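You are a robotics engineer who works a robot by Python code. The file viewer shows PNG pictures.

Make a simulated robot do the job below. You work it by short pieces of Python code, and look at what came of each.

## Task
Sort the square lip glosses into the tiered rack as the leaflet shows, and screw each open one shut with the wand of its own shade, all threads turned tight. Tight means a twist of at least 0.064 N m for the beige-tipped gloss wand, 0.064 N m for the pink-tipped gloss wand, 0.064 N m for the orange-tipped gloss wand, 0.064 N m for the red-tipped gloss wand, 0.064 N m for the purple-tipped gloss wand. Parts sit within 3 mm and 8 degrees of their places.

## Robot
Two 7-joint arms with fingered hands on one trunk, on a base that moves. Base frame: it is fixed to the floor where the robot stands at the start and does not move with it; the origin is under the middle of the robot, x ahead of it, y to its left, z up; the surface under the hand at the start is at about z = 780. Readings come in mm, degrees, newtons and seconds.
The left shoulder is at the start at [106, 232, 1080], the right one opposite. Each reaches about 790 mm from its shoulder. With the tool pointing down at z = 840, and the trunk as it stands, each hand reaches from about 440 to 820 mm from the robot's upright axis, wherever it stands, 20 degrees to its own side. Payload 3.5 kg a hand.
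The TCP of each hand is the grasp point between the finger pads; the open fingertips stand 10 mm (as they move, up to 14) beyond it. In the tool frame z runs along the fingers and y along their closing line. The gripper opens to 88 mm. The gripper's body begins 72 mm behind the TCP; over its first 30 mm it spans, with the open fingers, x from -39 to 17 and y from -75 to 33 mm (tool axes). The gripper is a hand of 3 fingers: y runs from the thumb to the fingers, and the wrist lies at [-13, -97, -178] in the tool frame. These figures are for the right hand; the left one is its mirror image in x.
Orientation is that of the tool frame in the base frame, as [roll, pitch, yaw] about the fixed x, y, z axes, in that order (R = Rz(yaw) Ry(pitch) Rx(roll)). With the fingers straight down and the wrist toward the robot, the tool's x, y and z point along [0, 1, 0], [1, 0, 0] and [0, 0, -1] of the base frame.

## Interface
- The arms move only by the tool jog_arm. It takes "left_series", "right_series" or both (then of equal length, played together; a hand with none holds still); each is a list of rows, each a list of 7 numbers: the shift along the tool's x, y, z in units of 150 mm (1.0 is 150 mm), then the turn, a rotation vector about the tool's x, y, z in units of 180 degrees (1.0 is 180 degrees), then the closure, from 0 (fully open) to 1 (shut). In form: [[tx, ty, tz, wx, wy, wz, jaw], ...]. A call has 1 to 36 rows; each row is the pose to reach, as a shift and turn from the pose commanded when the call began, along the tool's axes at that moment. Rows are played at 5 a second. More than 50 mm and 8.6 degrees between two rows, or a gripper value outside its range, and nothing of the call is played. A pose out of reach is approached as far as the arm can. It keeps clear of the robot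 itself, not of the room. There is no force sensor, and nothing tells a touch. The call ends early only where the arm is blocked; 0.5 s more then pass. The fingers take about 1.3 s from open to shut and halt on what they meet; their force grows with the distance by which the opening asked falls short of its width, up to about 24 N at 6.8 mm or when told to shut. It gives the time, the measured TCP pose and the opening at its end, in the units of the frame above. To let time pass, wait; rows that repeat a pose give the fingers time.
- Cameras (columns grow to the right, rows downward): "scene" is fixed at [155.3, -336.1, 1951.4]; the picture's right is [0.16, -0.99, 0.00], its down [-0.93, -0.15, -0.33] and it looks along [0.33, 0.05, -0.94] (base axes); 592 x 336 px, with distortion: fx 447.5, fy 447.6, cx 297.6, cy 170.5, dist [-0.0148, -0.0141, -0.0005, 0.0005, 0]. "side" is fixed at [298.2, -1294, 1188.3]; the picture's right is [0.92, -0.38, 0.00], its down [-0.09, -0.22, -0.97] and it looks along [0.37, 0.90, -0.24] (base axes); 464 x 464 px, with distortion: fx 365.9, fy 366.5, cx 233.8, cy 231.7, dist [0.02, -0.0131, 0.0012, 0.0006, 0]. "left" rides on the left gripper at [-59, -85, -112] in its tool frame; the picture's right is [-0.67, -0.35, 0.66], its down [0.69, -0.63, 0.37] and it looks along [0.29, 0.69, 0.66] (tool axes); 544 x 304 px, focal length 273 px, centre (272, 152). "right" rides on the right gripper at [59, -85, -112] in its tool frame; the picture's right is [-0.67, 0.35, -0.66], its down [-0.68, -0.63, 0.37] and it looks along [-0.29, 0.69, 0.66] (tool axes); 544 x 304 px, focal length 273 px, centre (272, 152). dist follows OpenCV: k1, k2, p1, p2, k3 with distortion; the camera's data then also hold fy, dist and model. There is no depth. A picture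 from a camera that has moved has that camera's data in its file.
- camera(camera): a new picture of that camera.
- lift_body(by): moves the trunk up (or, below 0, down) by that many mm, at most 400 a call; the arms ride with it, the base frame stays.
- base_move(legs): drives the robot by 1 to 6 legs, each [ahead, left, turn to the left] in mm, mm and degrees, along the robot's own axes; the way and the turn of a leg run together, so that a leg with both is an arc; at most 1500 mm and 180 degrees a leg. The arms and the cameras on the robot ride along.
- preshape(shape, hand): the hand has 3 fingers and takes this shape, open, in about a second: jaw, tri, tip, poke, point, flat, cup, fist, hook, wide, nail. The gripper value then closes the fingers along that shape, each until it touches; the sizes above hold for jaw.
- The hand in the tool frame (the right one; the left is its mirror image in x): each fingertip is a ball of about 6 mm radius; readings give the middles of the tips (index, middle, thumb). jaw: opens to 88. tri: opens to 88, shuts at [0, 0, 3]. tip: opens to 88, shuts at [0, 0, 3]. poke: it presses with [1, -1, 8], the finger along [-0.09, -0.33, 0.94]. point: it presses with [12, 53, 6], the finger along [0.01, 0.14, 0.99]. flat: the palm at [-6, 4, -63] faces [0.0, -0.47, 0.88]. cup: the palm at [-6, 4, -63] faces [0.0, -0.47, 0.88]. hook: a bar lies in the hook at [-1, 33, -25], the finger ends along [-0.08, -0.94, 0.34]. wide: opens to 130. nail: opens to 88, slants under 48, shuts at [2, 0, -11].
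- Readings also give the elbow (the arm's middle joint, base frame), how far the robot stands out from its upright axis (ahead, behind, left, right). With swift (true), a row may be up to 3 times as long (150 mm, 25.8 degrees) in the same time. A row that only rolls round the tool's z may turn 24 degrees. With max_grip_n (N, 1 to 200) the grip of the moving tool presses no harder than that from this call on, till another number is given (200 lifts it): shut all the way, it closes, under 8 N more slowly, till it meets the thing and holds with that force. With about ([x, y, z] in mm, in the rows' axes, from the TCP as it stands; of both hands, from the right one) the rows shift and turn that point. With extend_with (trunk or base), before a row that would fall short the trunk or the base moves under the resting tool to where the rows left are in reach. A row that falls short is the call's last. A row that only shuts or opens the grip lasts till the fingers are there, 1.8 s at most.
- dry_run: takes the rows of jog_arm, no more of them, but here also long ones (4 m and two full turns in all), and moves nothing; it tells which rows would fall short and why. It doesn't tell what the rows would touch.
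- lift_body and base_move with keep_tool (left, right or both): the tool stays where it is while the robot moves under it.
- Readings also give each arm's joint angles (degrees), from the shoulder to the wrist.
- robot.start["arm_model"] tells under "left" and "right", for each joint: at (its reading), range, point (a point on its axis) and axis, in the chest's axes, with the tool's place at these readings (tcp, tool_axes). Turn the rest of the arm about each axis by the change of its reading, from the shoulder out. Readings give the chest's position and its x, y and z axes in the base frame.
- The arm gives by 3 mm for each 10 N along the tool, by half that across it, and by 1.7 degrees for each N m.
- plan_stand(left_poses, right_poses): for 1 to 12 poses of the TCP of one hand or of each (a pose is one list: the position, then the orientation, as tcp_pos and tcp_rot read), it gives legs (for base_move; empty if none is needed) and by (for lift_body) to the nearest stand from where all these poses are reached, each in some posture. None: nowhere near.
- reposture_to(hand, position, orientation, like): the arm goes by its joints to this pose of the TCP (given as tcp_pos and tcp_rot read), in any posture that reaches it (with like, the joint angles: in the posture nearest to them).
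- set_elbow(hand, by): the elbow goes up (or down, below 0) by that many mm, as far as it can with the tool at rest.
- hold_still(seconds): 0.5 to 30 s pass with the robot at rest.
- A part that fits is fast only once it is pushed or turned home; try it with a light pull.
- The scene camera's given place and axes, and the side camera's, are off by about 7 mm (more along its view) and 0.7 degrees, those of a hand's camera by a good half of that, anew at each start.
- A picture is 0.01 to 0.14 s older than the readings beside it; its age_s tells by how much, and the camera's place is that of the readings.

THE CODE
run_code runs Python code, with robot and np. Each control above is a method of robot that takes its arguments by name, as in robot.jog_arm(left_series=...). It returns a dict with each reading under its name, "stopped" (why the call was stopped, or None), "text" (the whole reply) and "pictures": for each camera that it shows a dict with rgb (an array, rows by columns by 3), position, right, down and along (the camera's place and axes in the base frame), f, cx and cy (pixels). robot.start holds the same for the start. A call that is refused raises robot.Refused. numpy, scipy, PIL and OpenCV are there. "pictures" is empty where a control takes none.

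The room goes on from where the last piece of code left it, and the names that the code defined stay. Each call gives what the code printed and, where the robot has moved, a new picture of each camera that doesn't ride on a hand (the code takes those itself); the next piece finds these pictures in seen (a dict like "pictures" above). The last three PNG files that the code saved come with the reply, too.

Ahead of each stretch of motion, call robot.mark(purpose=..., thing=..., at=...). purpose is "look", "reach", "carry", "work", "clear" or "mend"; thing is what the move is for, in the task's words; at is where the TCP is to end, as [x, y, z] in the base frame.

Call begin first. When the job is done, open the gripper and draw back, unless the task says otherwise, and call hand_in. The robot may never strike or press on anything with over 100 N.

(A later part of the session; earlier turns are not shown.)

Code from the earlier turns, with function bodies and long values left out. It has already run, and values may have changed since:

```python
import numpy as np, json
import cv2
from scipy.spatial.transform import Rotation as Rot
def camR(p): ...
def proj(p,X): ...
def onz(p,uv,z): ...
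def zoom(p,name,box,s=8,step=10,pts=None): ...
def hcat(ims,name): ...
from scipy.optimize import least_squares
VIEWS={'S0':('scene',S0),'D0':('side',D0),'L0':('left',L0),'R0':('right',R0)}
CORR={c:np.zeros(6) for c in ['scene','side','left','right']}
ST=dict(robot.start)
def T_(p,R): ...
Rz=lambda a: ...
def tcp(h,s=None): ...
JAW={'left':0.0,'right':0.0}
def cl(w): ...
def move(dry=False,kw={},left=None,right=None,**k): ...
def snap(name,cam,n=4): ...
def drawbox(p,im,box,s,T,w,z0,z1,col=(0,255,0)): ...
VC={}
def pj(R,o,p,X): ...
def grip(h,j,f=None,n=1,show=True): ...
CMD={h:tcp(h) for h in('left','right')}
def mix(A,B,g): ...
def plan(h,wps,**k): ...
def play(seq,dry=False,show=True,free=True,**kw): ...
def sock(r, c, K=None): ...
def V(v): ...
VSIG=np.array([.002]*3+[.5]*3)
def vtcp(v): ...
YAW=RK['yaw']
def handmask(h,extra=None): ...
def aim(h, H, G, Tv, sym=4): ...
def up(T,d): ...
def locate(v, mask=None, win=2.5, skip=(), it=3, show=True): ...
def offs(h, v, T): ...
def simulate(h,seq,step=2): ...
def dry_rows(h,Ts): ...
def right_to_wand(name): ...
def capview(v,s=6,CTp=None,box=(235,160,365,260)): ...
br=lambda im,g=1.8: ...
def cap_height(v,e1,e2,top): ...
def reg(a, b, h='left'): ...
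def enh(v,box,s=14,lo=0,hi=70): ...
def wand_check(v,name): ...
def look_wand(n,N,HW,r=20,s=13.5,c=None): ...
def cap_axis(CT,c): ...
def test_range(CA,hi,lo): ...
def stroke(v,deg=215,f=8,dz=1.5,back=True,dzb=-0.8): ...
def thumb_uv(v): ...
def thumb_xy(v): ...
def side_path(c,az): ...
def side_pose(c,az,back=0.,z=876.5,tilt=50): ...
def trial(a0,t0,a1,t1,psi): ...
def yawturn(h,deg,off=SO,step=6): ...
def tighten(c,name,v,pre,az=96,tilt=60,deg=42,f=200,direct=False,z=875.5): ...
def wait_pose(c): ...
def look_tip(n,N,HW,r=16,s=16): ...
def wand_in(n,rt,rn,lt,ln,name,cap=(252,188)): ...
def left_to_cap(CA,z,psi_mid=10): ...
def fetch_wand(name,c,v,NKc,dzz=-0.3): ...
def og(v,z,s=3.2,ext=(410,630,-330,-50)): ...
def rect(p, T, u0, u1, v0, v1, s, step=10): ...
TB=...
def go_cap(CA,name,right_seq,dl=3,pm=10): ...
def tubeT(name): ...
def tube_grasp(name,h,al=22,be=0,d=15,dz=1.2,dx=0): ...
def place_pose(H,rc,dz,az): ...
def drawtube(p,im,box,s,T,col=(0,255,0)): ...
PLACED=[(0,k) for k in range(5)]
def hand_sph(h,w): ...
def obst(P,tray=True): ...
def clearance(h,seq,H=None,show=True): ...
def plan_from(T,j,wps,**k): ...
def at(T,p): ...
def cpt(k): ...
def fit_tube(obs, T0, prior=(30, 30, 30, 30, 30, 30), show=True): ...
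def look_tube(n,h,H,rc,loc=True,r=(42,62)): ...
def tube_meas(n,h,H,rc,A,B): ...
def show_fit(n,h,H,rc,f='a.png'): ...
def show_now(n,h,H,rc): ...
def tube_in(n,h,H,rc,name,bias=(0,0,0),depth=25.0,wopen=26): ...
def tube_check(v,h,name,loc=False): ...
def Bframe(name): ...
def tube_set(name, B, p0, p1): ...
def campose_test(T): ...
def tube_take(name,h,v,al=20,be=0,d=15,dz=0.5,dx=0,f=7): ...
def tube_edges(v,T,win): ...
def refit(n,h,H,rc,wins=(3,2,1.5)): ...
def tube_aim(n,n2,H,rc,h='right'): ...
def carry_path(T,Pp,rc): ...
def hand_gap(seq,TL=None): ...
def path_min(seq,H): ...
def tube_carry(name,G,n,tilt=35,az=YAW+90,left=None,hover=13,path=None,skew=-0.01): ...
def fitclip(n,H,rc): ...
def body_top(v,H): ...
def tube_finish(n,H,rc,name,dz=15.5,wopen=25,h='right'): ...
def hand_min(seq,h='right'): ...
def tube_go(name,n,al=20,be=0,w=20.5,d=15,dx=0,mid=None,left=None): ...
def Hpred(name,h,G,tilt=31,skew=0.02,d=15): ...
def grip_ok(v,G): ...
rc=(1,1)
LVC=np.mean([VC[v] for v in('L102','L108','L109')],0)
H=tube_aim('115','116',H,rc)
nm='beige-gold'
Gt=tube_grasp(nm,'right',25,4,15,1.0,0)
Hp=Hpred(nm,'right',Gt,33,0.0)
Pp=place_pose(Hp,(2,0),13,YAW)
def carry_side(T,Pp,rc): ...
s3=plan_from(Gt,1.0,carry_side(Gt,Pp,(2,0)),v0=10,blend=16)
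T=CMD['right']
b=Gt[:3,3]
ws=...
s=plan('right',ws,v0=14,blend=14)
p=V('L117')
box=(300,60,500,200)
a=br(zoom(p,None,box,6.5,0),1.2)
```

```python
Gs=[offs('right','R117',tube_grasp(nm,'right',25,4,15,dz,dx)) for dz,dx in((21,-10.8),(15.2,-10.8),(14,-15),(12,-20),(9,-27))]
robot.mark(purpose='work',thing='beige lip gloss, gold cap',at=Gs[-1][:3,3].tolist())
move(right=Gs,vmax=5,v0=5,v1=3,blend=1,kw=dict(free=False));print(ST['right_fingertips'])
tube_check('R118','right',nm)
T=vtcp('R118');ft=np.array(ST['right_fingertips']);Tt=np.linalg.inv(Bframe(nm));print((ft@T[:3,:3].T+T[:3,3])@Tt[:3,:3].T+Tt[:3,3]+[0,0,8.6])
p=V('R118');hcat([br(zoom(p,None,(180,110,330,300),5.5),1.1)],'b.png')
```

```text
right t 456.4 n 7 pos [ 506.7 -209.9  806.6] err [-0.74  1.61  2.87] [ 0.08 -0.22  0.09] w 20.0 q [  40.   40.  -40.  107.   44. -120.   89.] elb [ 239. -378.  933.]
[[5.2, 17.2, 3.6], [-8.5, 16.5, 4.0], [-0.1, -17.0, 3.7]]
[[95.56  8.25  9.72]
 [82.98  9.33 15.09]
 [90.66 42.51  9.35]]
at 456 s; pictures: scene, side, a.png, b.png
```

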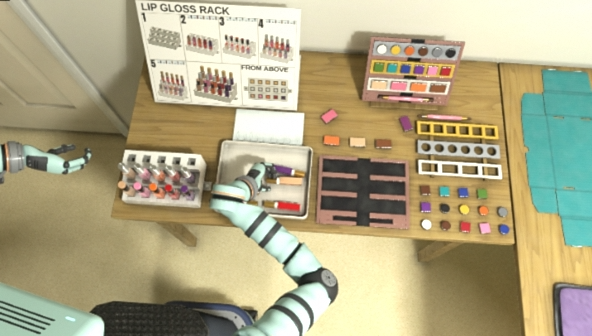

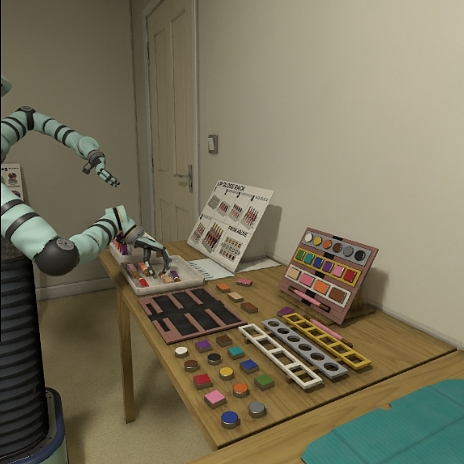

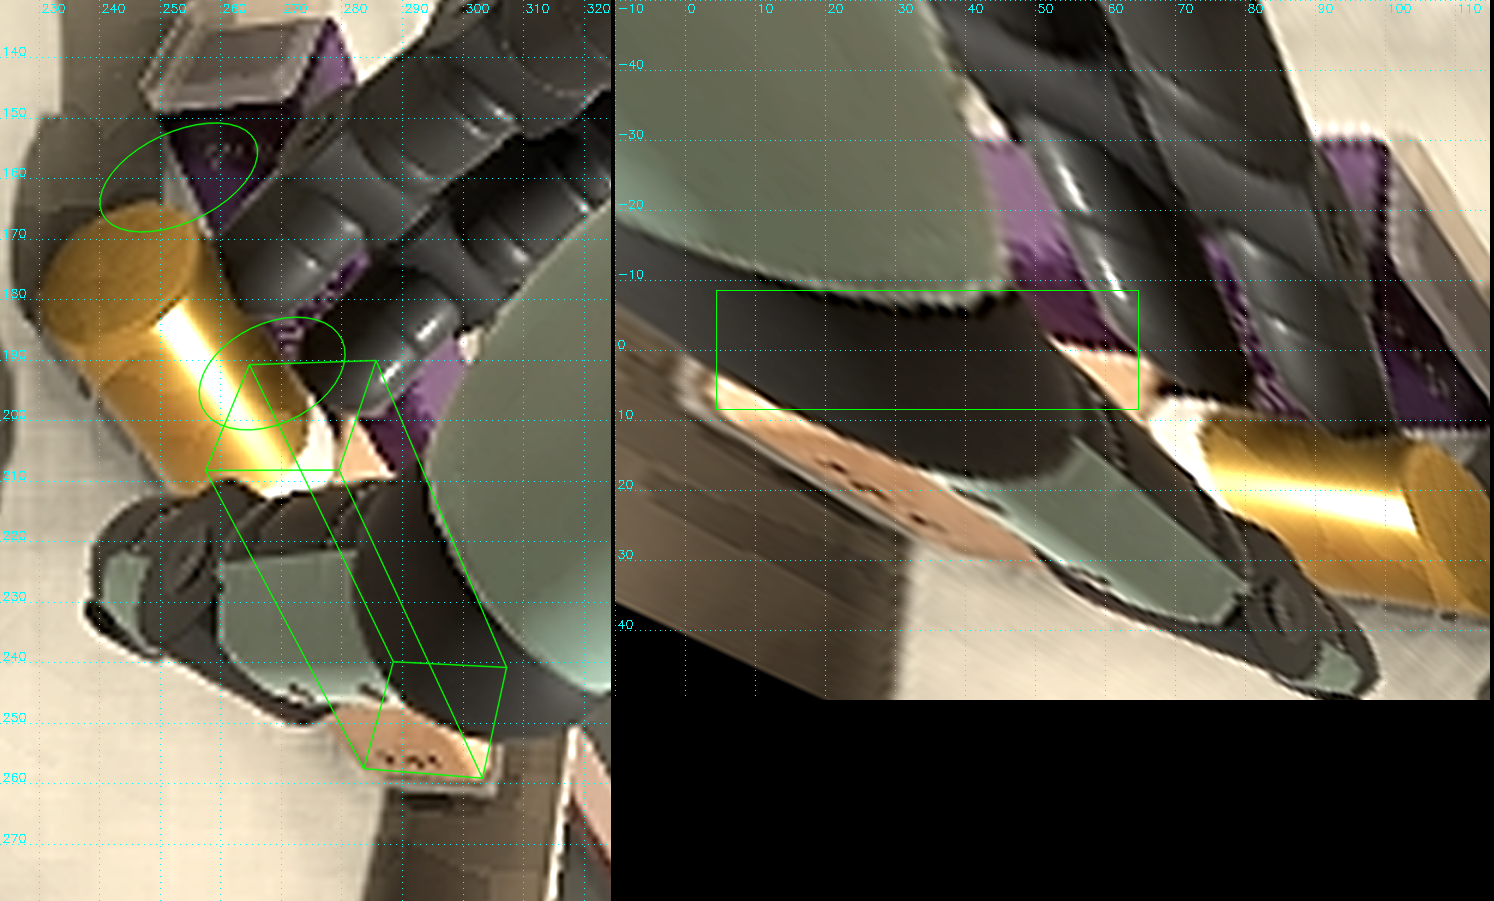

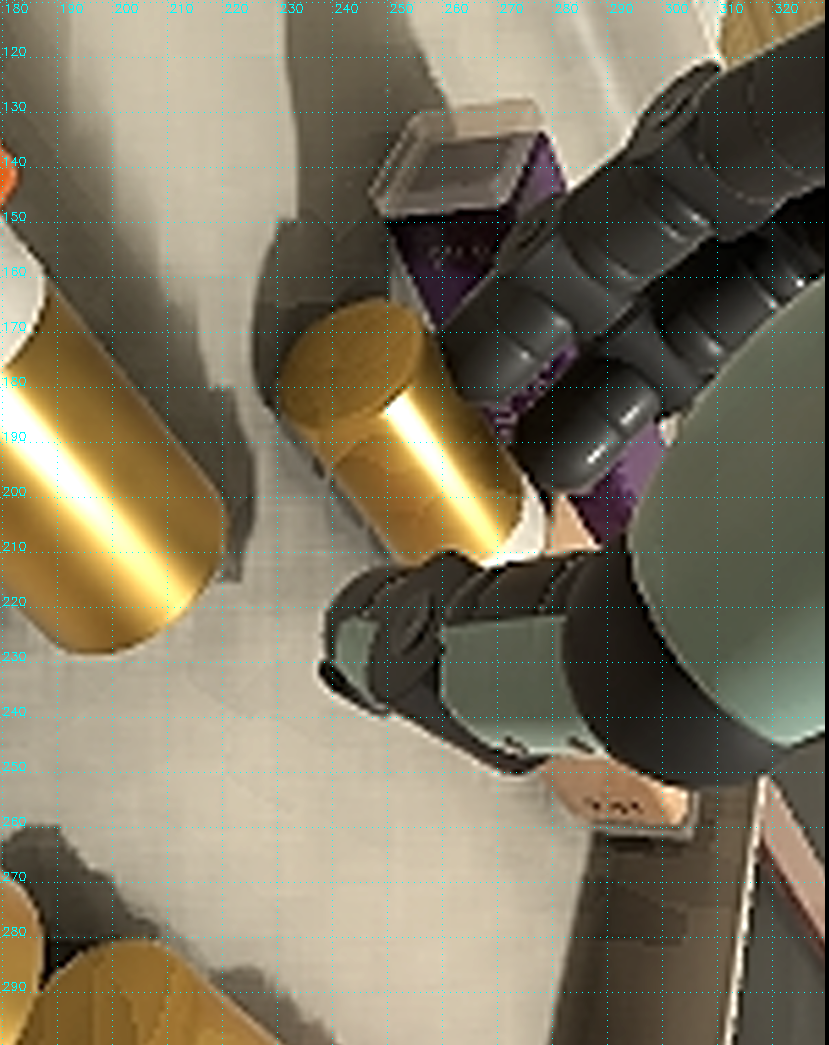

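```python
def tube_fit_flat(name,obs,show=True):
    x,y,a,s,rc=TB[name]
    def f(d):
        TB[name]=(x+d[0],y+d[1],a+d[2],s,rc);T=up(tubeT(name),d[3]);return np.concatenate([proj(V(v),T[:3,:3]@cpt(k)+T[:3,3])[0]-u for v,u,k in obs]+[[d[3]/1.]])
    r=least_squares(f,np.zeros(4));f(r.x);print(name,TB[name][:3],'dz',r.x[3],'res',r.fun.round(1))
Bold=Bframe(nm);print(tubeT(nm)[:3,:3])
tube_fit_flat(nm,[('R118',(243.2,176.3),(0,0,3)),('R118',(280,198.8),(1,-1,2)),('R118',(303.5,259.7),(-1,-1,1)),('R118',(285,259),(-1,1,1))])
x,y,a,s,rc=TB['purple-gold']
Pn=onz(V('R118'),(270.5,147.5),801);print('purple near top corner in new frame',(np.linalg.inv(Bframe(nm))@np.append(Pn,1))[:2])
p=V('R118');box=(200,120,330,280);a=br(zoom(p,None,box,6),1.1);drawtube(p,a,box,6,tubeT(nm));drawtube(p,a,box,6,tubeT('purple-gold'),(255,255,0));hcat([a],'a.png')
T=vtcp('R118');ft=np.array(ST['right_fingertips']);Tt=np.linalg.inv(Bframe(nm));print((ft@T[:3,:3].T+T[:3,3])@Tt[:3,:3].T+Tt[:3,3]+[0,0,8.6])
```

```text
[[ 1.    0.    0.05]
 [-0.05  0.    1.  ]
 [-0.   -1.    0.  ]]
beige-gold (np.float64(517.4166656819524), np.float64(-200.5758436889419), np.float64(6.328565373726557)) dz 0.5845894427378726 res [ 0.2  0.2  1.   0.1 -0.3  0.2 -1.6 -0.7  0.6]
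purple near top corner in new frame [ 95.86 -27.67]
[[93.01 -7.66  9.72]
 [80.76 -4.57 15.09]
 [93.71 26.93  9.35]]
at 456 s; pictures: a.png
```

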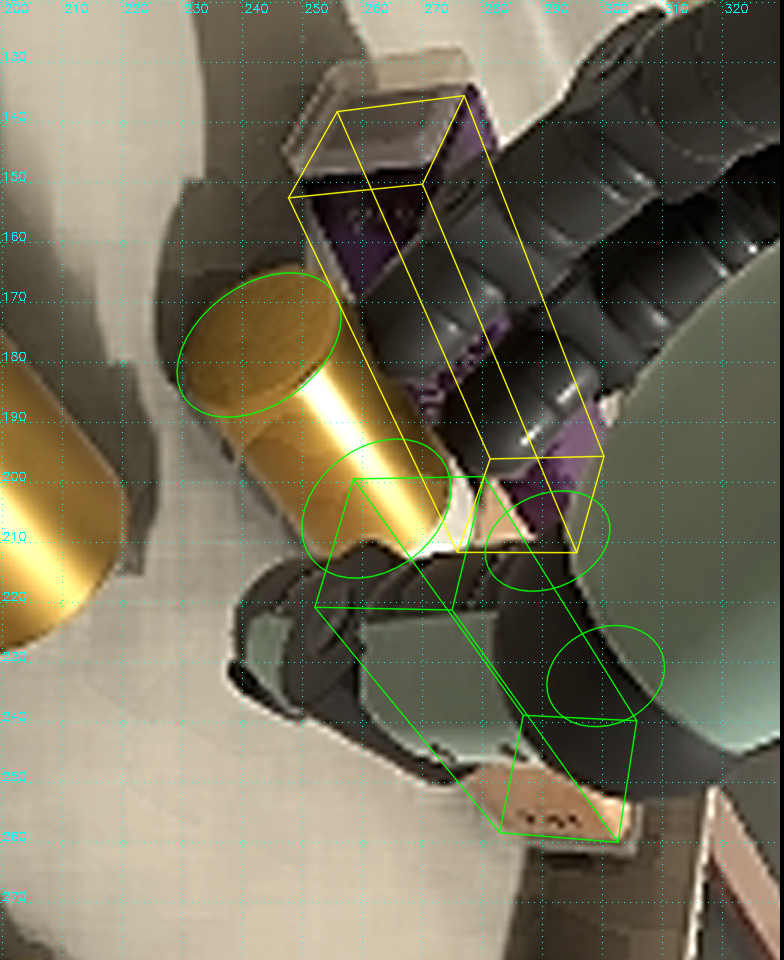

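```python
A=CMD['right'];ex=tubeT(nm)[:3,0];c0=(A@[5,16,3,1])[:3]
def yawed(T,c,a,d): return T_(c+Rz(a)@(T[:3,3]-c)+d,Rz(a)@T[:3,:3])
seq=[(yawed(A,c0,a,-dx*ex+[0,0,dz]),JAW['right']) for a,dx,dz in((4,2.5,0),(9,5.5,-1),(14,7.5,-2.2),(16,8,-2.6))]
play({'right':seq},free=False)
snap('R119','right',6);p=V('R119');box=(190,120,330,290);a=br(zoom(p,None,box,6),1.1);hcat([a],'a.png')
T=vtcp('R119');ft=np.array(ST['right_fingertips']);Tt=np.linalg.inv(Bframe(nm));print((ft@T[:3,:3].T+T[:3,3])@Tt[:3,:3].T+Tt[:3,3]+[0,0,8.6])
```

```text
right t 457.4 n 4 pos [ 501.5 -215.7  806.5] err [0.71 1.13 5.37] [ 0.19 -0.46 -0.28] w 19.6 q [  39.   51.  -44.  114.   41. -100.   75.] elb [ 226. -421.  959.]
[[92.75  0.35  9.35]
 [80.35 -0.59 13.68]
 [84.39 33.21  7.79]]
at 457 s; pictures: scene, side, a.png
```

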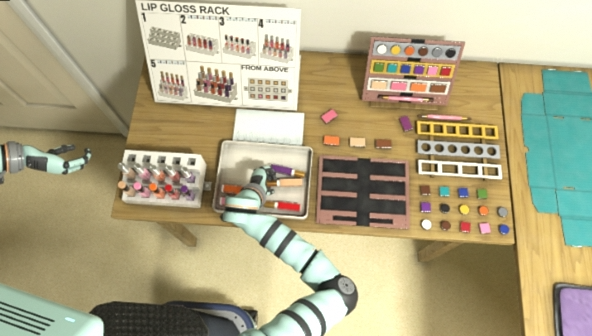

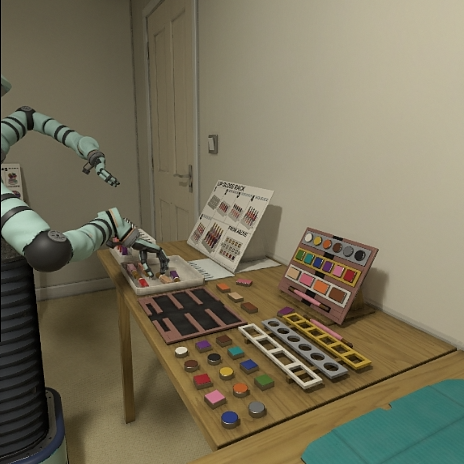

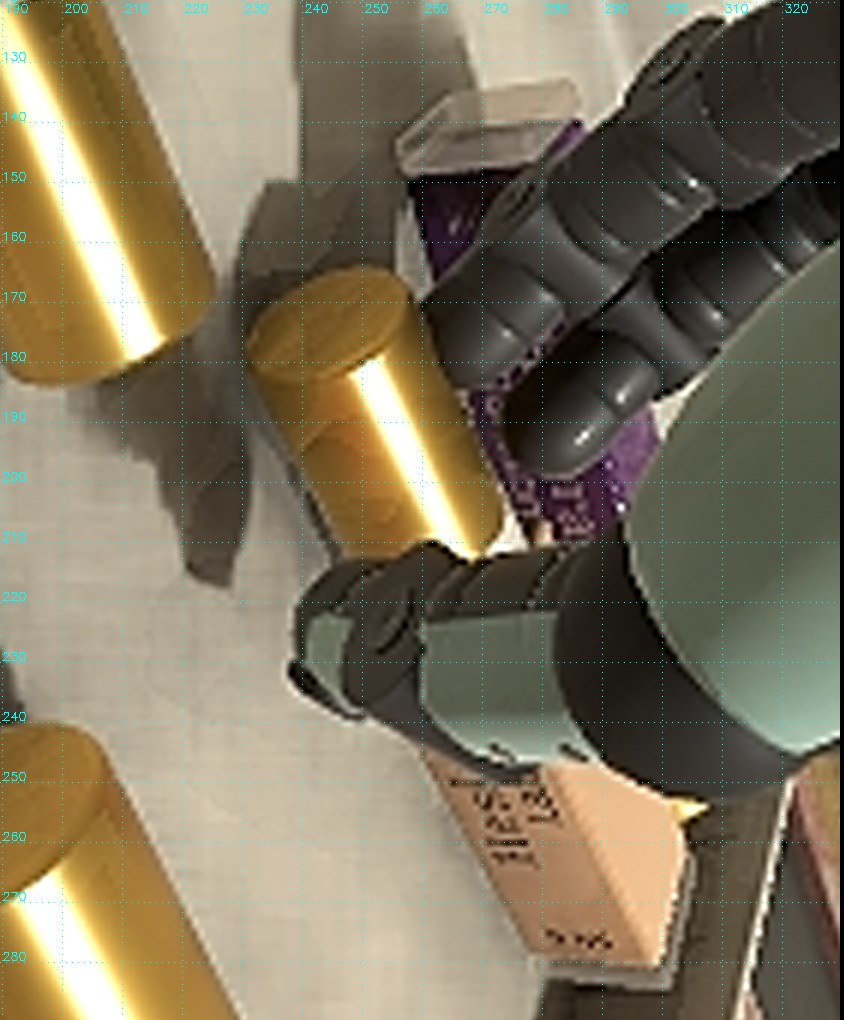

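```python
tube_fit_flat(nm,[('R119',(245,173.3),(0,0,3)),('R119',(299,280.5),(-1,-1,1)),('R119',(280,279),(-1,1,1)),('R119',(304,260.5),(1,-1,1))])
Pn=onz(V('R119'),(277,148),801);gap=(np.linalg.inv(Bframe(nm))@np.append(Pn,1))[:2];print('purple corner',gap)
T=vtcp('R119');ft=np.array(ST['right_fingertips']);Tt=np.linalg.inv(Bframe(nm));print((ft@T[:3,:3].T+T[:3,3])@Tt[:3,:3].T+Tt[:3,3]+[0,0,8.6])
assert gap[1]<-32
G=tube_grasp(nm,'right',25,4,15,1.3,0)
# the arm is deflected by the contact: take the command-to-seen offset from the free view instead
dv=vtcp('R119')[:3,3]-tcp('right')[:3,3];Gc=up(G,-dv);A=CMD['right'];print(A[:3,3],Gc[:3,3])
robot.mark(purpose='reach',thing='beige lip gloss, gold cap',at=G[:3,3].tolist())
play({'right':[(up(A,6),cl(20)),(at(mix(A,Gc,.6),[*(A[:2,3]*.3+Gc[:2,3]*.7),A[2,3]+7]),cl(20.5)),(up(Gc,7),cl(20.5)),(up(Gc,2.5),cl(20.5)),(Gc,cl(20.5))]},free=False)
snap('R120','right',6);p=V('R120');box=(190,120,330,290);a=br(zoom(p,None,box,6),1.1);drawtube(p,a,box,6,tubeT(nm));hcat([a],'a.png')
T=vtcp('R120');ft=np.array(ST['right_fingertips']);print((ft@T[:3,:3].T+T[:3,3])@Tt[:3,:3].T+Tt[:3,3]+[0,0,8.6])
```

```text
beige-gold (np.float64(509.77103517491634), np.float64(-202.755223722775), np.float64(10.54016356670496)) dz 0.2544640525944045 res [ 0.3  0.2  0.6  0.4 -1.4 -0.5  0.2 -0.2  0.3]
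purple corner [ 95.7  -32.52]
[[93.54 -6.93  9.35]
 [81.11 -6.95 13.68]
 [87.62 26.46  7.79]]
[ 500.79 -216.83  801.13] [ 511.4  -214.17  797.27]
right t 458.8 n 5 pos [ 511.4 -214.1  798.3] err [0.   0.07 1.03] [-0.08  0.09  0.08] w 18.6 q [  40.   49.  -45.  110.   41. -101.   76.] elb [ 234. -413.  958.]
[[ 93.55 -15.88   2.  ]
 [ 80.4  -14.9    6.4 ]
 [ 88.79  17.7    0.73]]
at 459 s; pictures: scene, side, a.png
```

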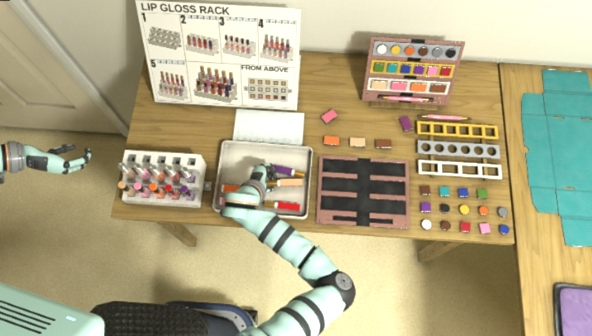

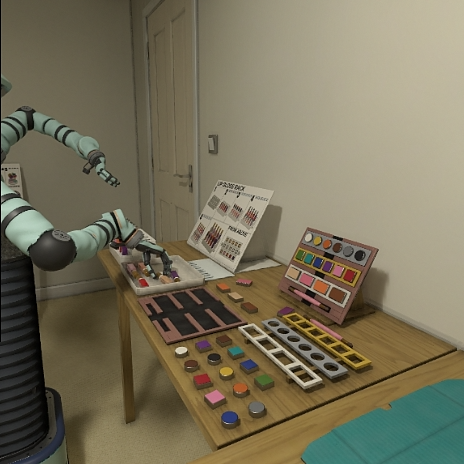

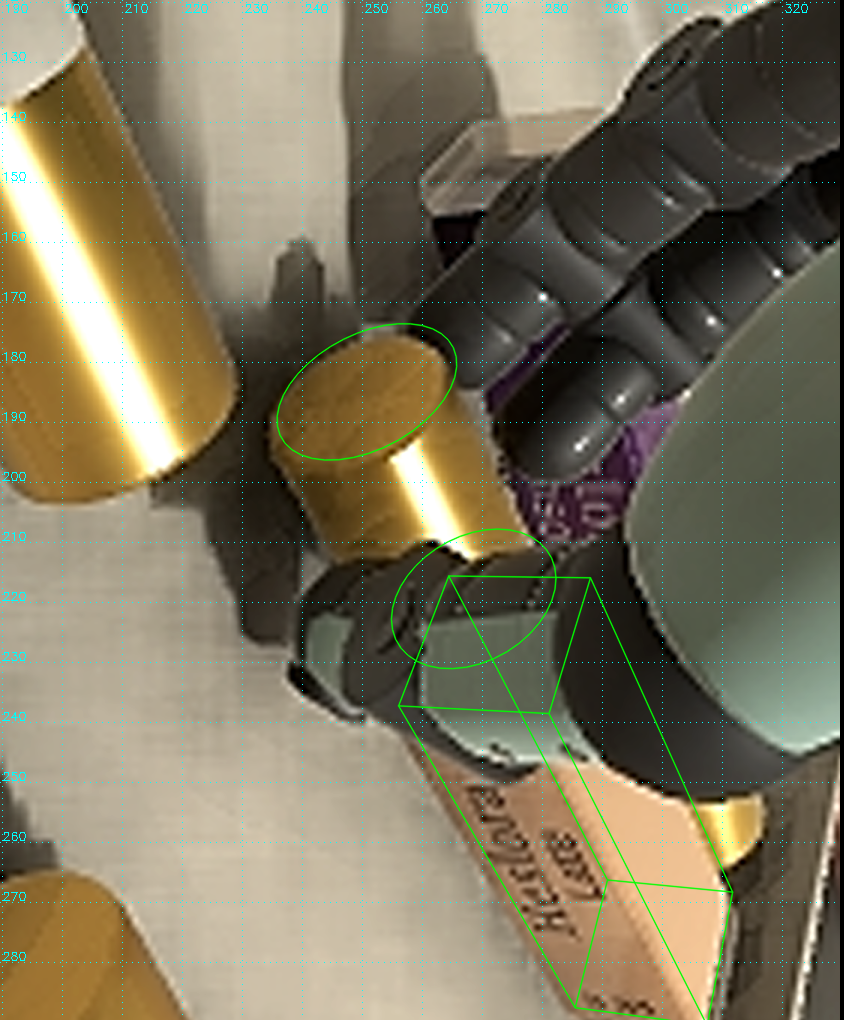

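```python
play({'right':[(up(CMD['right'],[-0.5,0,-2.3]),cl(17))]},free=False)
grip('right',1.0,7,n=2);snap('R120g','right',6);print('off target',vtcp('R120g')[:3,3]-G[:3,3])
p=V('R120g');box=(190,120,330,300);a=br(zoom(p,None,box,5),1.1);drawtube(p,a,box,5,tubeT(nm));hcat([a],'b.png')
if grip_ok('R120',G): Hp=tube_carry(nm,G,'121',tilt=36,az=YAW,path=carry_side,skew=0.0)
```

```text
right t 459.2 n 1 pos [ 510.3 -213.5  796.4] err [-0.6   0.67  1.43] [0.13 0.03 0.22] w 19.2 q [  40.   49.  -45.  110.   41. -101.   76.] elb [ 235. -414.  959.]
right w 16.0 [[4.5, 12.9, 3.1], [-8.4, 12.3, 2.5], [-0.5, -12.6, 1.4]] [ 510.3 -213.5  796.4] None
off target [-0.38  1.82  0.92]
0:tray/7 -6 [tray -21] | 1:tray/7 20 [tray 0] | 2:tray/7 50 [tray 20] | 3:tray/7 80 [tray 39] | 4:tray/0 109 [tray 58] | 5:tray/15 124 [tray 64] | 6:tray/15 133 [tray 67] | 7:cap14/0 130 [tray 72] | 8:cap14/0 119 [tray 77] | 9:cap14/0 111 [tray 85] | 10:cap14/0 102 [tier2 71] | 11:cap14/0 80 [tier2 39] | 12:cap14/0 74 [tier2 35] | 13:cap13/0 71 [tier2 33] | 14:cap12/0 68 [tier2 31] | 15:cap11/0 66 [tier2 30] | 16:cap10/0 65 [tier2 27] | 17:cap10/0 56 [tier2 21] | 18:cap10/0 48 [tier2 13]
0:cap10/0 17 | 1:cap10/0 13
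hand gap 41.753564446640794 tube gap 27.394894847142723
20 rows; every row is in reach
right fingertips at the last pose, as now bent (base frame): [[514.0, 160.0, 926.0], [514.0, 152.0, 915.0], [488.0, 155.0, 923.0]]
right t 464.4 n 19 pos [501.5 155.3 961.6] err [ 0.83  1.64 -0.01] [ 0.1   0.18 -0.17] w 10.7 q [ 54.  13. -34.  98.  44. -71. 104.] elb [ 286. -227.  931.]
few edges 1
few edges 1
[[5.7, 11.7, 4.1], [-10.7, 9.2, 3.2], [-2.0, -12.1, 2.4]]
at 464 s; pictures: scene, side, b.png, a.png
```

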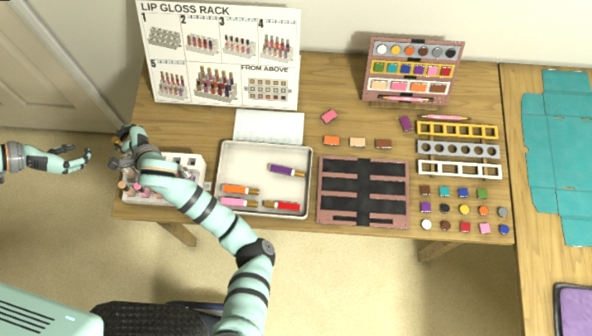

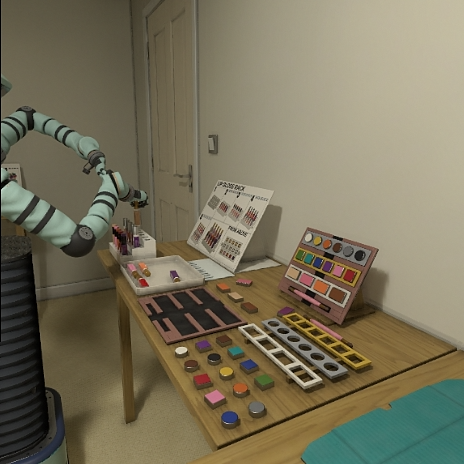

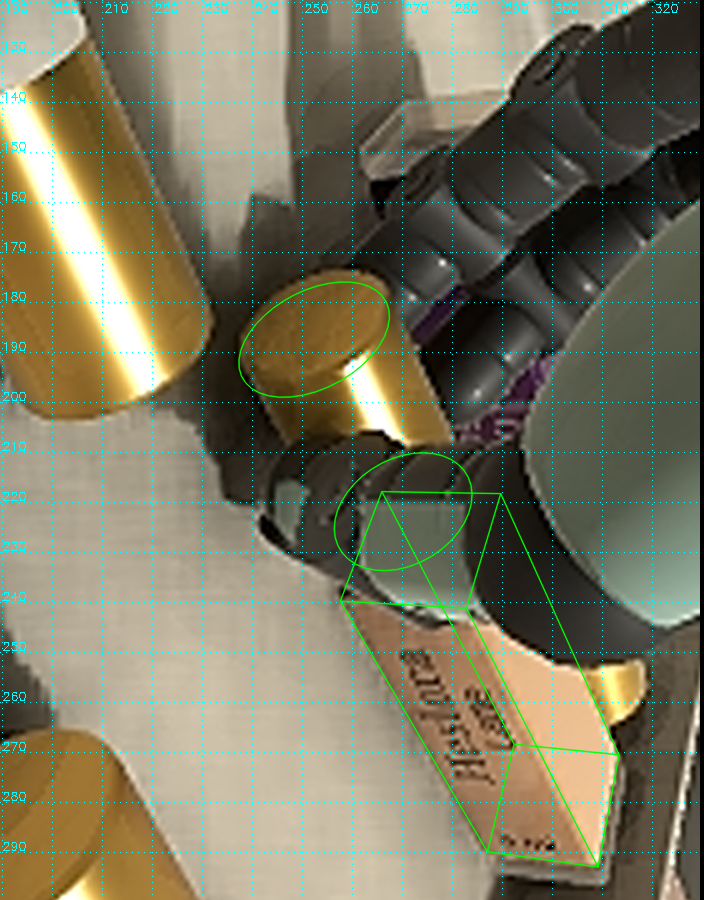

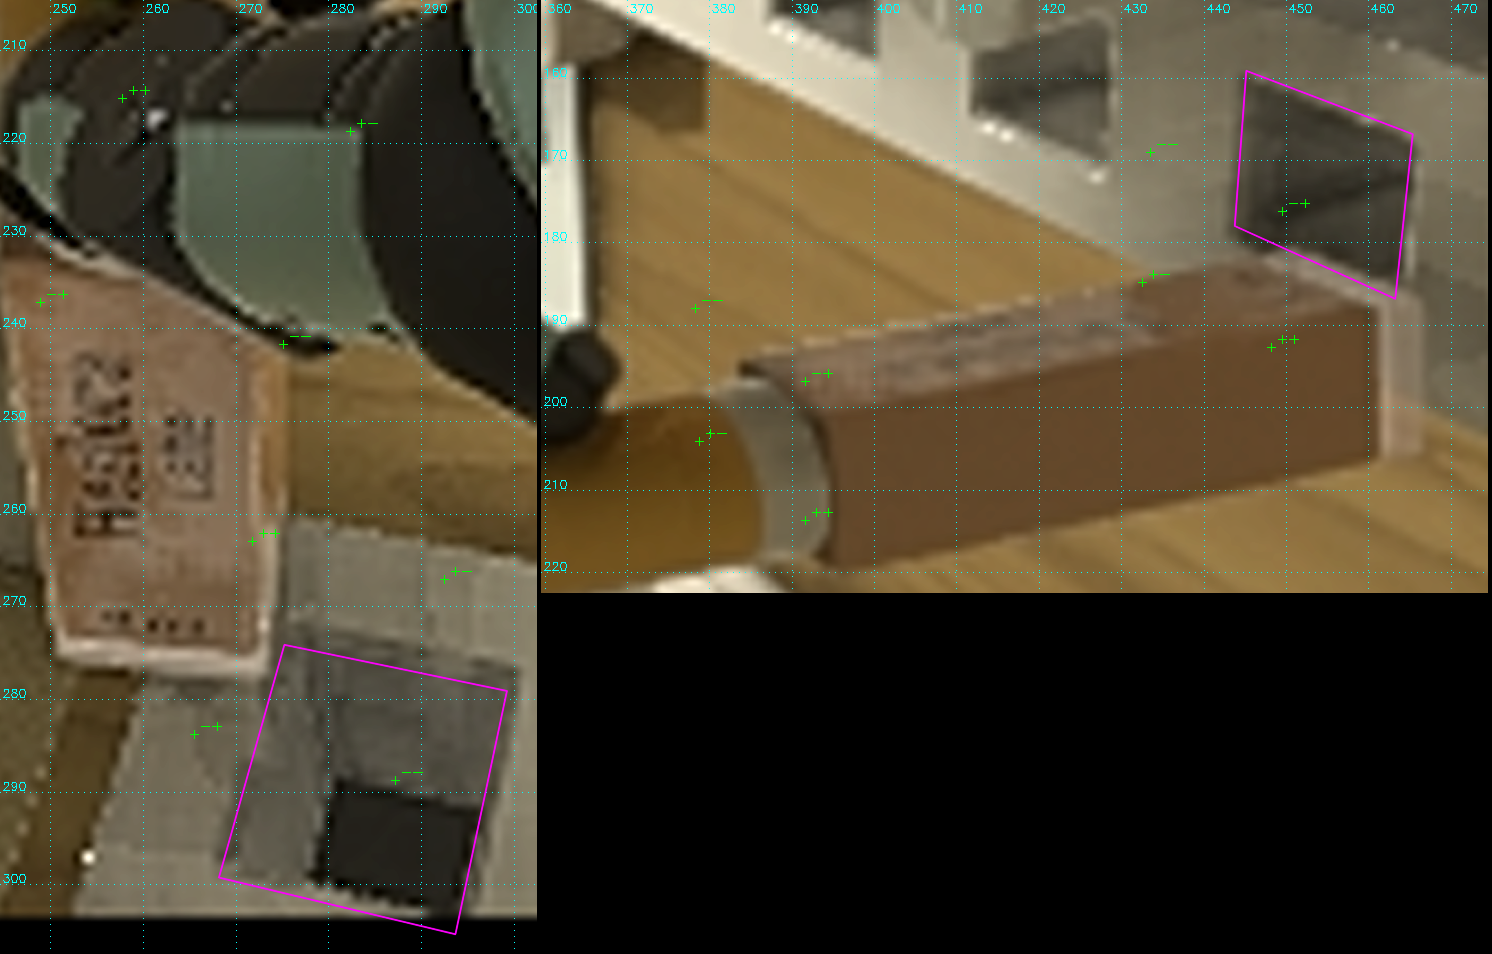

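```python
def view_from_corners(v,rc,pts):
    cam,p=VIEWS[v];R,o=camR(p),np.array(p['position'],float);S=sock(*rc);X=np.array([S[:3,:3]@[a*10.22,b*10.22,0]+S[:3,3] for a in(-1,1) for b in(-1,1)])
    uv=proj(V(v),X);X=np.array([X[np.argmin(np.linalg.norm(uv-q,axis=1))] for q in pts]);U=np.array(pts,float)
    def f(d):
        c=CORR[cam]+d;return np.concatenate([((pj(R@Rot.from_rotvec(c[:3]).as_matrix(),o+R@c[3:],p,X)-U)/.7).ravel(),d/VSIG])
    s=least_squares(f,np.zeros(6),x_scale=VSIG);VC[v]=s.x;print(v,'d',np.degrees(s.x[:3]),s.x[3:],'res',(s.fun[:-6]*.7).round(1),'tcp',vtcp(v)[:3,3])
rc=(2,0);view_from_corners('R121',rc,[(276.5,271.8),(300.8,276.3),(268.5,297.5)])
H=tube_meas('121','right',Hp,rc,{'-+1':(250.8,273),'--1':(272.5,275.3),'-+2':(244.8,232.5)},{'--2':(383.7,195),'-+2':(394.8,201),'++2':(394.8,219.5),'--1':(444,182.5),'-+1':(461.2,187.8),'++1':(461.2,206)})
H=refit('121','right',H,rc,wins=(2,1.5));show_fit('121','right',H,rc,'b.png')
hcat([br(zoom(V('R121'),None,(210,130,330,290),5),1.3),br(zoom(V('L121'),None,(310,130,480,250),6),1.3)],'a.png')
Gq=aim('right',H,up(sock(*rc),4.5),vtcp('R121'));print(Gq);clearance('right',[(mix(CMD['right'],Gq,t),1.) for t in(0,.5,1)]+[(up(Gq,-30),1.),(up(Gq,-30),cl(26))],H);print(dry_rows('right',[Gq,up(Gq,-30)]),hand_gap([(Gq,1)]))
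```

```text
R121 d [-0.16 -0.07  0.04] [-0.37  0.67 -0.23] res [-0.4  0.5 -0.8  0.9  0.6 -0.3] tcp [501.52 155.64 960.98]
d [ 2.5   1.81  0.66  8.62 -3.51  9.18] res [ 0.4 -0.9  0.4 -0.7 -0.5 -0.9 -0.6 -1.4 -0.8 -0.3  0.2  0.1  2.5 -1.4  0.5 -0.6  0.4 -0.1] [(-1, 1, 1), (-1, -1, 1), (-1, 1, 2), (-1, -1, 2), (-1, 1, 2), (1, 1, 2), (-1, -1, 1), (-1, 1, 1), (1, 1, 1)]
foot-socket [ 7.36 17.49 14.25] lean [-2.54 -9.13] yaw 8.76152565465864 | grip pt [0.24 0.98 6.88] dir [ 0.71 -0.04 -0.71] tilt 45.00220259843122
refit d [ 0.02  1.89  0.32 -1.64 -0.49  3.5 ] n [39, 50] med 0.19332439013418956 | foot-socket [ 8.25 17.01 14.57] lean [-3.32 -7.62] yaw 12.2
[[  0.17   0.98   0.11 496.85]
 [  0.67  -0.19   0.71 149.  ]
 [  0.72  -0.05  -0.69 953.47]
 [  0.     0.     0.     1.  ]]
0:cap10/0 48 [tier2 13] | 1:cap10/0 44 [tier2 9] | 2:cap10/0 40 [tier2 5] | 3:cap10/0 14 [tier2 -13] | 4:cap10/0 11 [tier2 -13]
every row is in reach
right fingertips at the last pose, as now bent (base frame): [[511.0, 154.0, 925.0], [506.0, 142.0, 914.0], [486.0, 152.0, 922.0]] 12.181040385077551
at 464 s; pictures: scene, side, b.png, a.png
```

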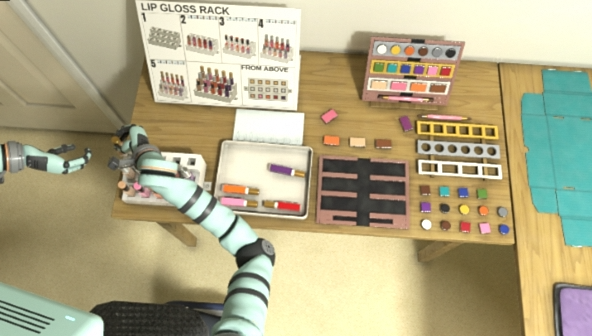

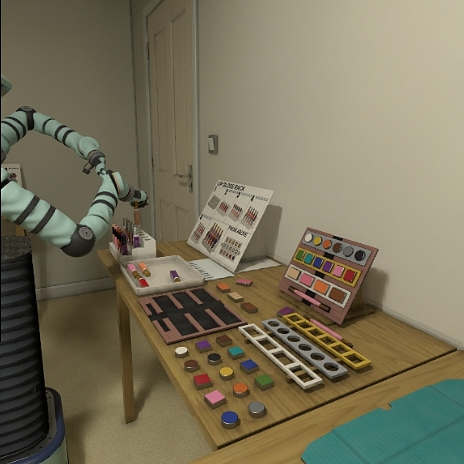

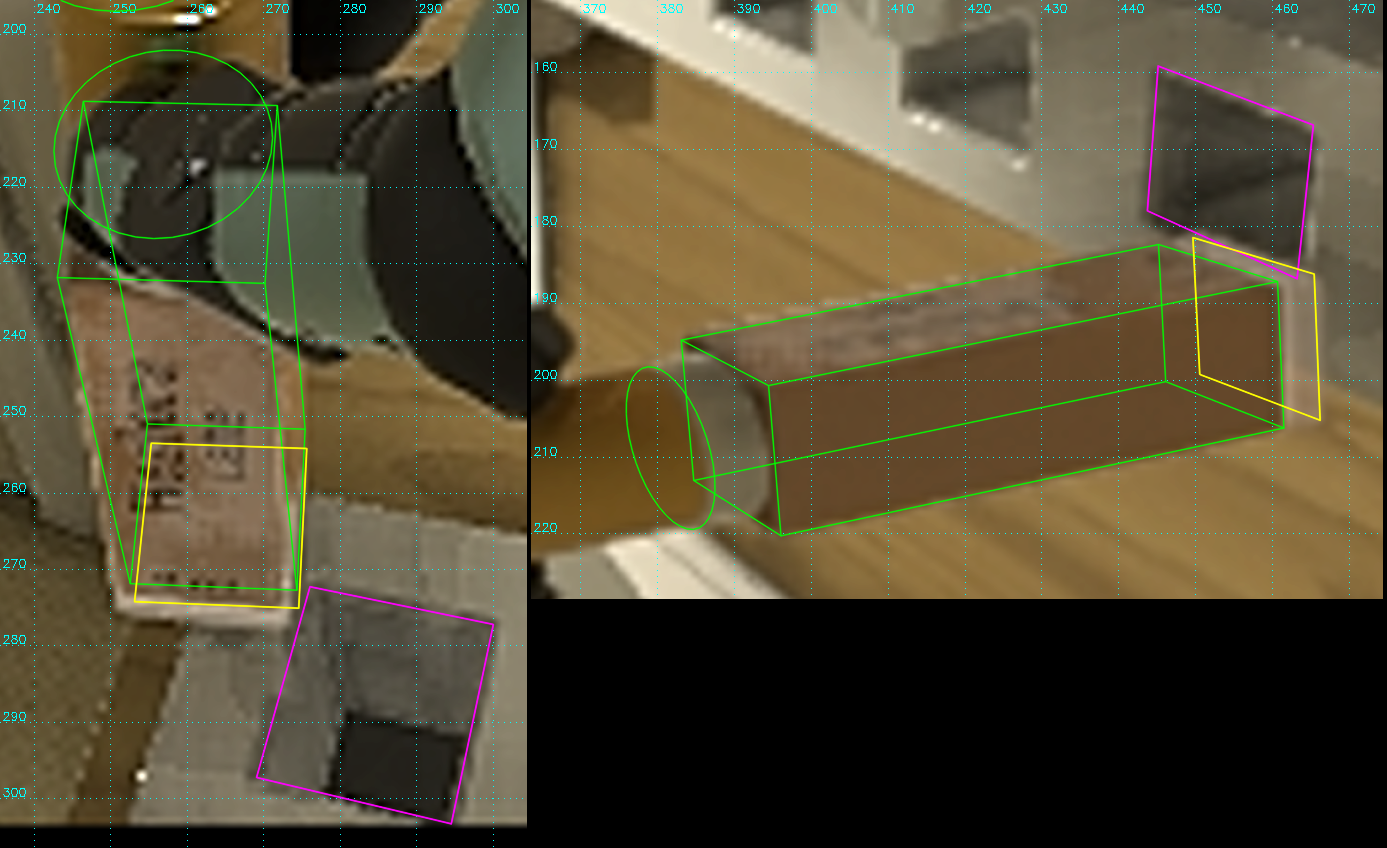

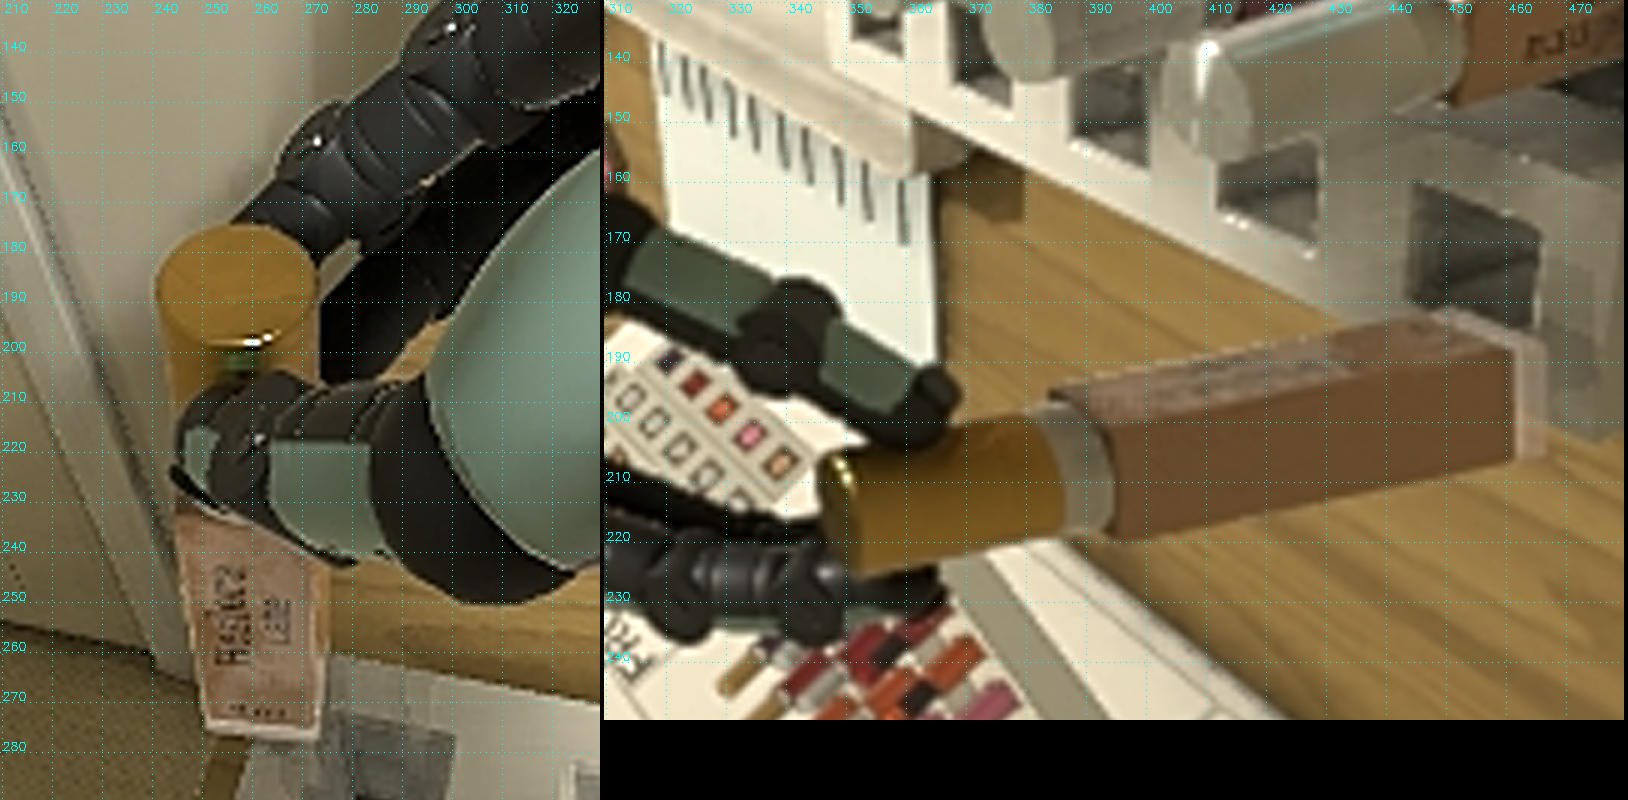

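```python
H=tube_meas('121','right',Hp,rc,{'-+1':(250.8,273),'--1':(272.5,275.3),'-+2':(244.8,232.5)},{'--2':(383.7,195),'-+2':(394.8,201),'++2':(394.8,219.5),'-+1':(461.2,187.8),'++1':(461.2,206)})
Gq=aim('right',H,up(sock(*rc),5),vtcp('R121'));LO2=up(CMD['left'],[5,32,8]);print(hand_gap([(Gq,1)],LO2))
move(right=[Gq],left=[LO2],vmax=16,kw=dict(free=False))
snap('R122','right',6);snap('L122','left',6);VC['R122']=VC['R121'].copy();VC['L122']=LVC.copy()
locate('L122',handmask('left'),skip=PLACED+[(2,0)])
def show_pts(n,H,rc,f='a.png'):
    ims=[];T=vtcp('R'+n)@H;S=sock(*rc)
    for v in('R'+n,'L'+n):
        p=V(v);uv=proj(p,[S[:3,3],T[:3,3]+68*T[:3,2]]);c=uv.mean(0);e=np.abs(uv[0]-uv[1])/2+0.225*np.linalg.norm(uv[0]-uv[1])+(12 if v[0]=='R' else 4);box=(c[0]-e[0],c[1]-e[1],c[0]+e[0],c[1]+e[1]);s=min(950/(2*e[0]),950/(2*e[1]))
        a=br(zoom(p,None,box,s),1.25);drawbox(p,a,box,s,S,20.45,0,0,(255,0,255))
        for k in[(a_,b_,l) for a_ in(-1,1) for b_ in(-1,1) for l in(1,2)]:
            u=(proj(p,T[:3,:3]@cpt(k)+T[:3,3])[0]-[int(box[0]),int(box[1])])*s+(s-1)/2;u=tuple(np.round(u).astype(int).tolist())
            cv2.drawMarker(a,u,(0,255,0),cv2.MARKER_CROSS,9,1);cv2.putText(a,'-+'[k[0]>0]+'-+'[k[1]>0],(u[0]+5,u[1]-4),0,.45,(0,255,0),1)
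        ims.append(a)
    hcat(ims,f)
show_pts('122',H,rc);print(ST['right_fingertips'])
```

```text
d [ 2.57  1.49  0.27  8.87 -3.3   7.7 ] res [ 0.3 -0.9  0.2 -0.1 -0.3 -1.  -0.3 -1.8 -0.6 -0.2  0.2 -0.   0.9 -0.5  0.5 -0.2] [(-1, 1, 1), (-1, -1, 1), (-1, 1, 2), (-1, -1, 2), (-1, 1, 2), (1, 1, 2), (-1, 1, 1), (1, 1, 1)]
foot-socket [ 7.27 17.47 13.9 ] lean [-2.43 -9.32] yaw 7.290441588396135 | grip pt [-0.26  1.07  6.86] dir [ 0.7  -0.04 -0.71] tilt 45.19664289162858
43.6433681195314
left t 466.2 n 5 pos [ 440.   228.2 1049.5] err [-1.52  0.95  1.38] [0.03 0.15 0.13] w 25.3 q [ 131.   88. -128.  116.  -16.   30.   36.] elb [ 111.  482. 1280.]
right t 466.2 n 5 pos [496.5 151.  956.1] err [-0.64 -0.27  1.29] [ 0.03  0.04 -0.01] w 10.7 q [ 59.  12. -38.  98.  44. -89. 118.] elb [ 297. -211.  953.]
L122 edges 20 rms 0.41 d [-0.13  0.21  0.04] [ 0.32  0.27 -0.12] tcp [ 441.96  227.63 1048.74]
[[5.7, 11.7, 4.1], [-10.7, 9.2, 3.2], [-0.3, -13.1, 2.1]]
at 466 s; pictures: scene, side, a.png
```

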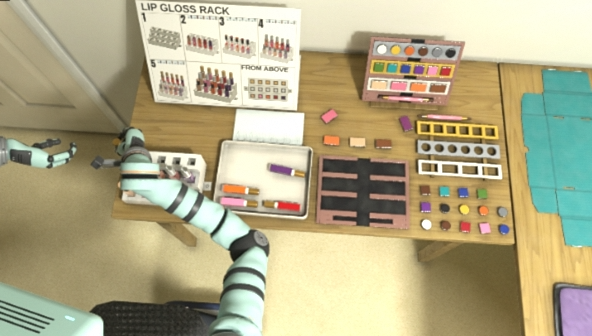

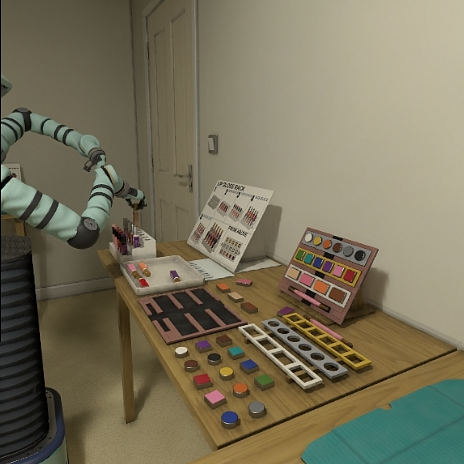

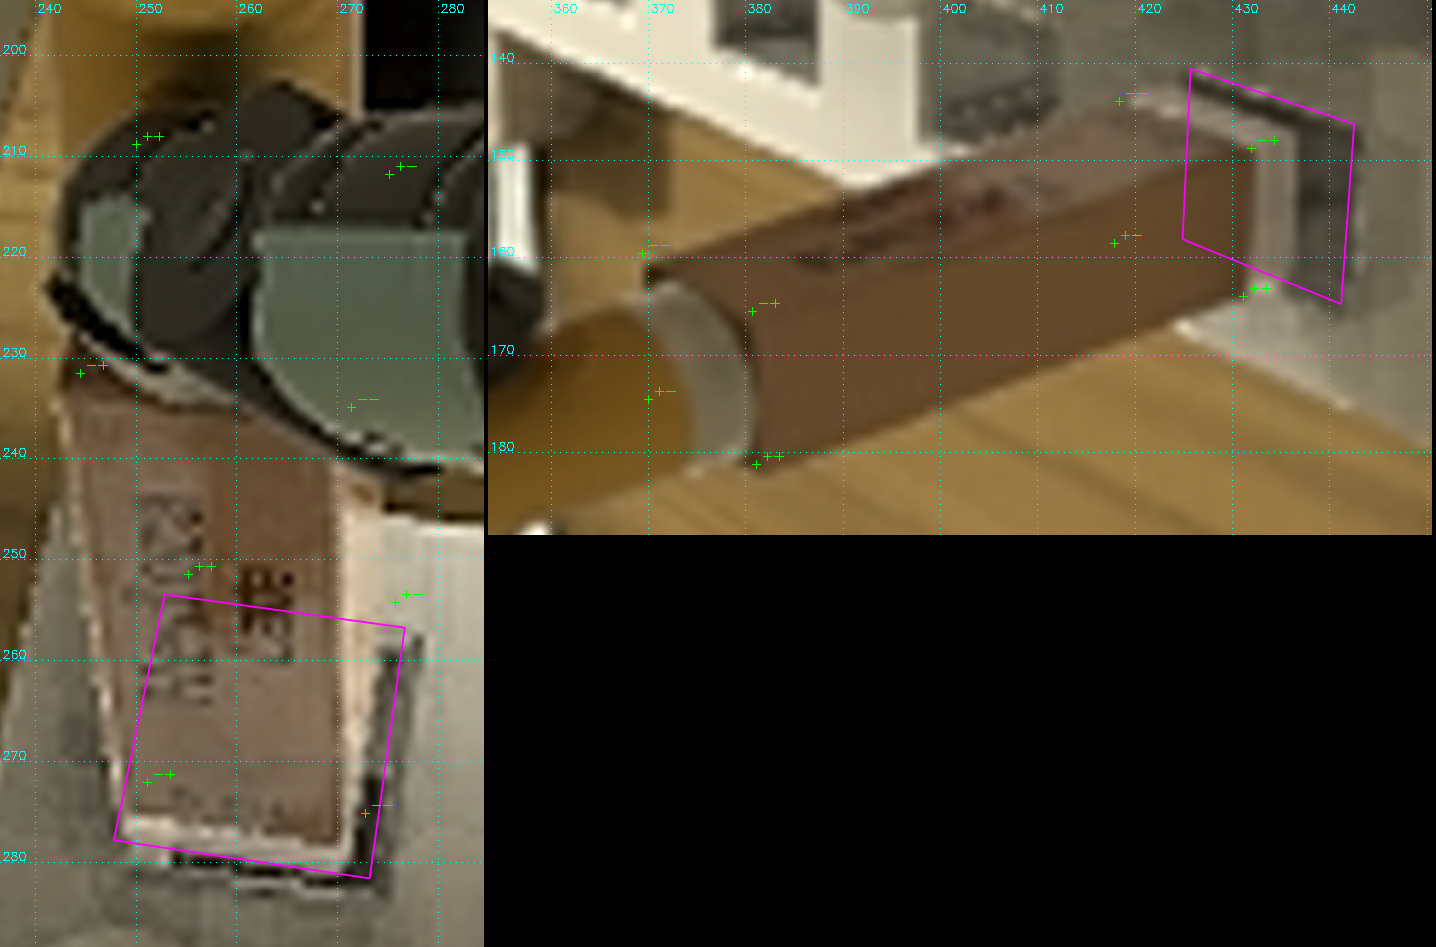

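```python
view_from_corners('R122',rc,[(278,258),(274.3,282.8),(249,279.7)])
H=tube_meas('122','right',H,rc,{'-+1':(248.7,275),'--1':(270.3,278.2),'-+2':(242.3,233.5)},{'--2':(369.5,160.5),'-+2':(380.8,166),'++2':(381,182),'-+1':(432.5,148.7),'++1':(431.7,164),'--1':(418.5,144)})
show_fit('122','right',H,rc)
```

```text
R122 d [-0.03 -0.15  0.07] [-0.73  0.11 -0.06] res [-0.5  0.2 -0.3  0.3 -0.4 -0.4] tcp [497.71 152.52 954.94]
d [-1.15  1.04  0.83  0.21  0.89  0.33] res [ 0.  -0.4  0.3 -0.6 -0.2 -0.8 -0.2 -0.6 -0.2 -0.1  0.2 -0.3  0.1 -0.4  0.3 -0.3  0.5 -0.5] [(-1, 1, 1), (-1, -1, 1), (-1, 1, 2), (-1, -1, 2), (-1, 1, 2), (1, 1, 2), (-1, 1, 1), (1, 1, 1), (-1, -1, 1)]
foot-socket [-2.43  0.8   6.57] lean [ 0.77 -0.05] yaw 0.46338009328934504 | grip pt [ 0.85 -0.3   6.86] dir [ 0.7  -0.02 -0.71] tilt 45.24072334786959
at 466 s; pictures: a.png
```

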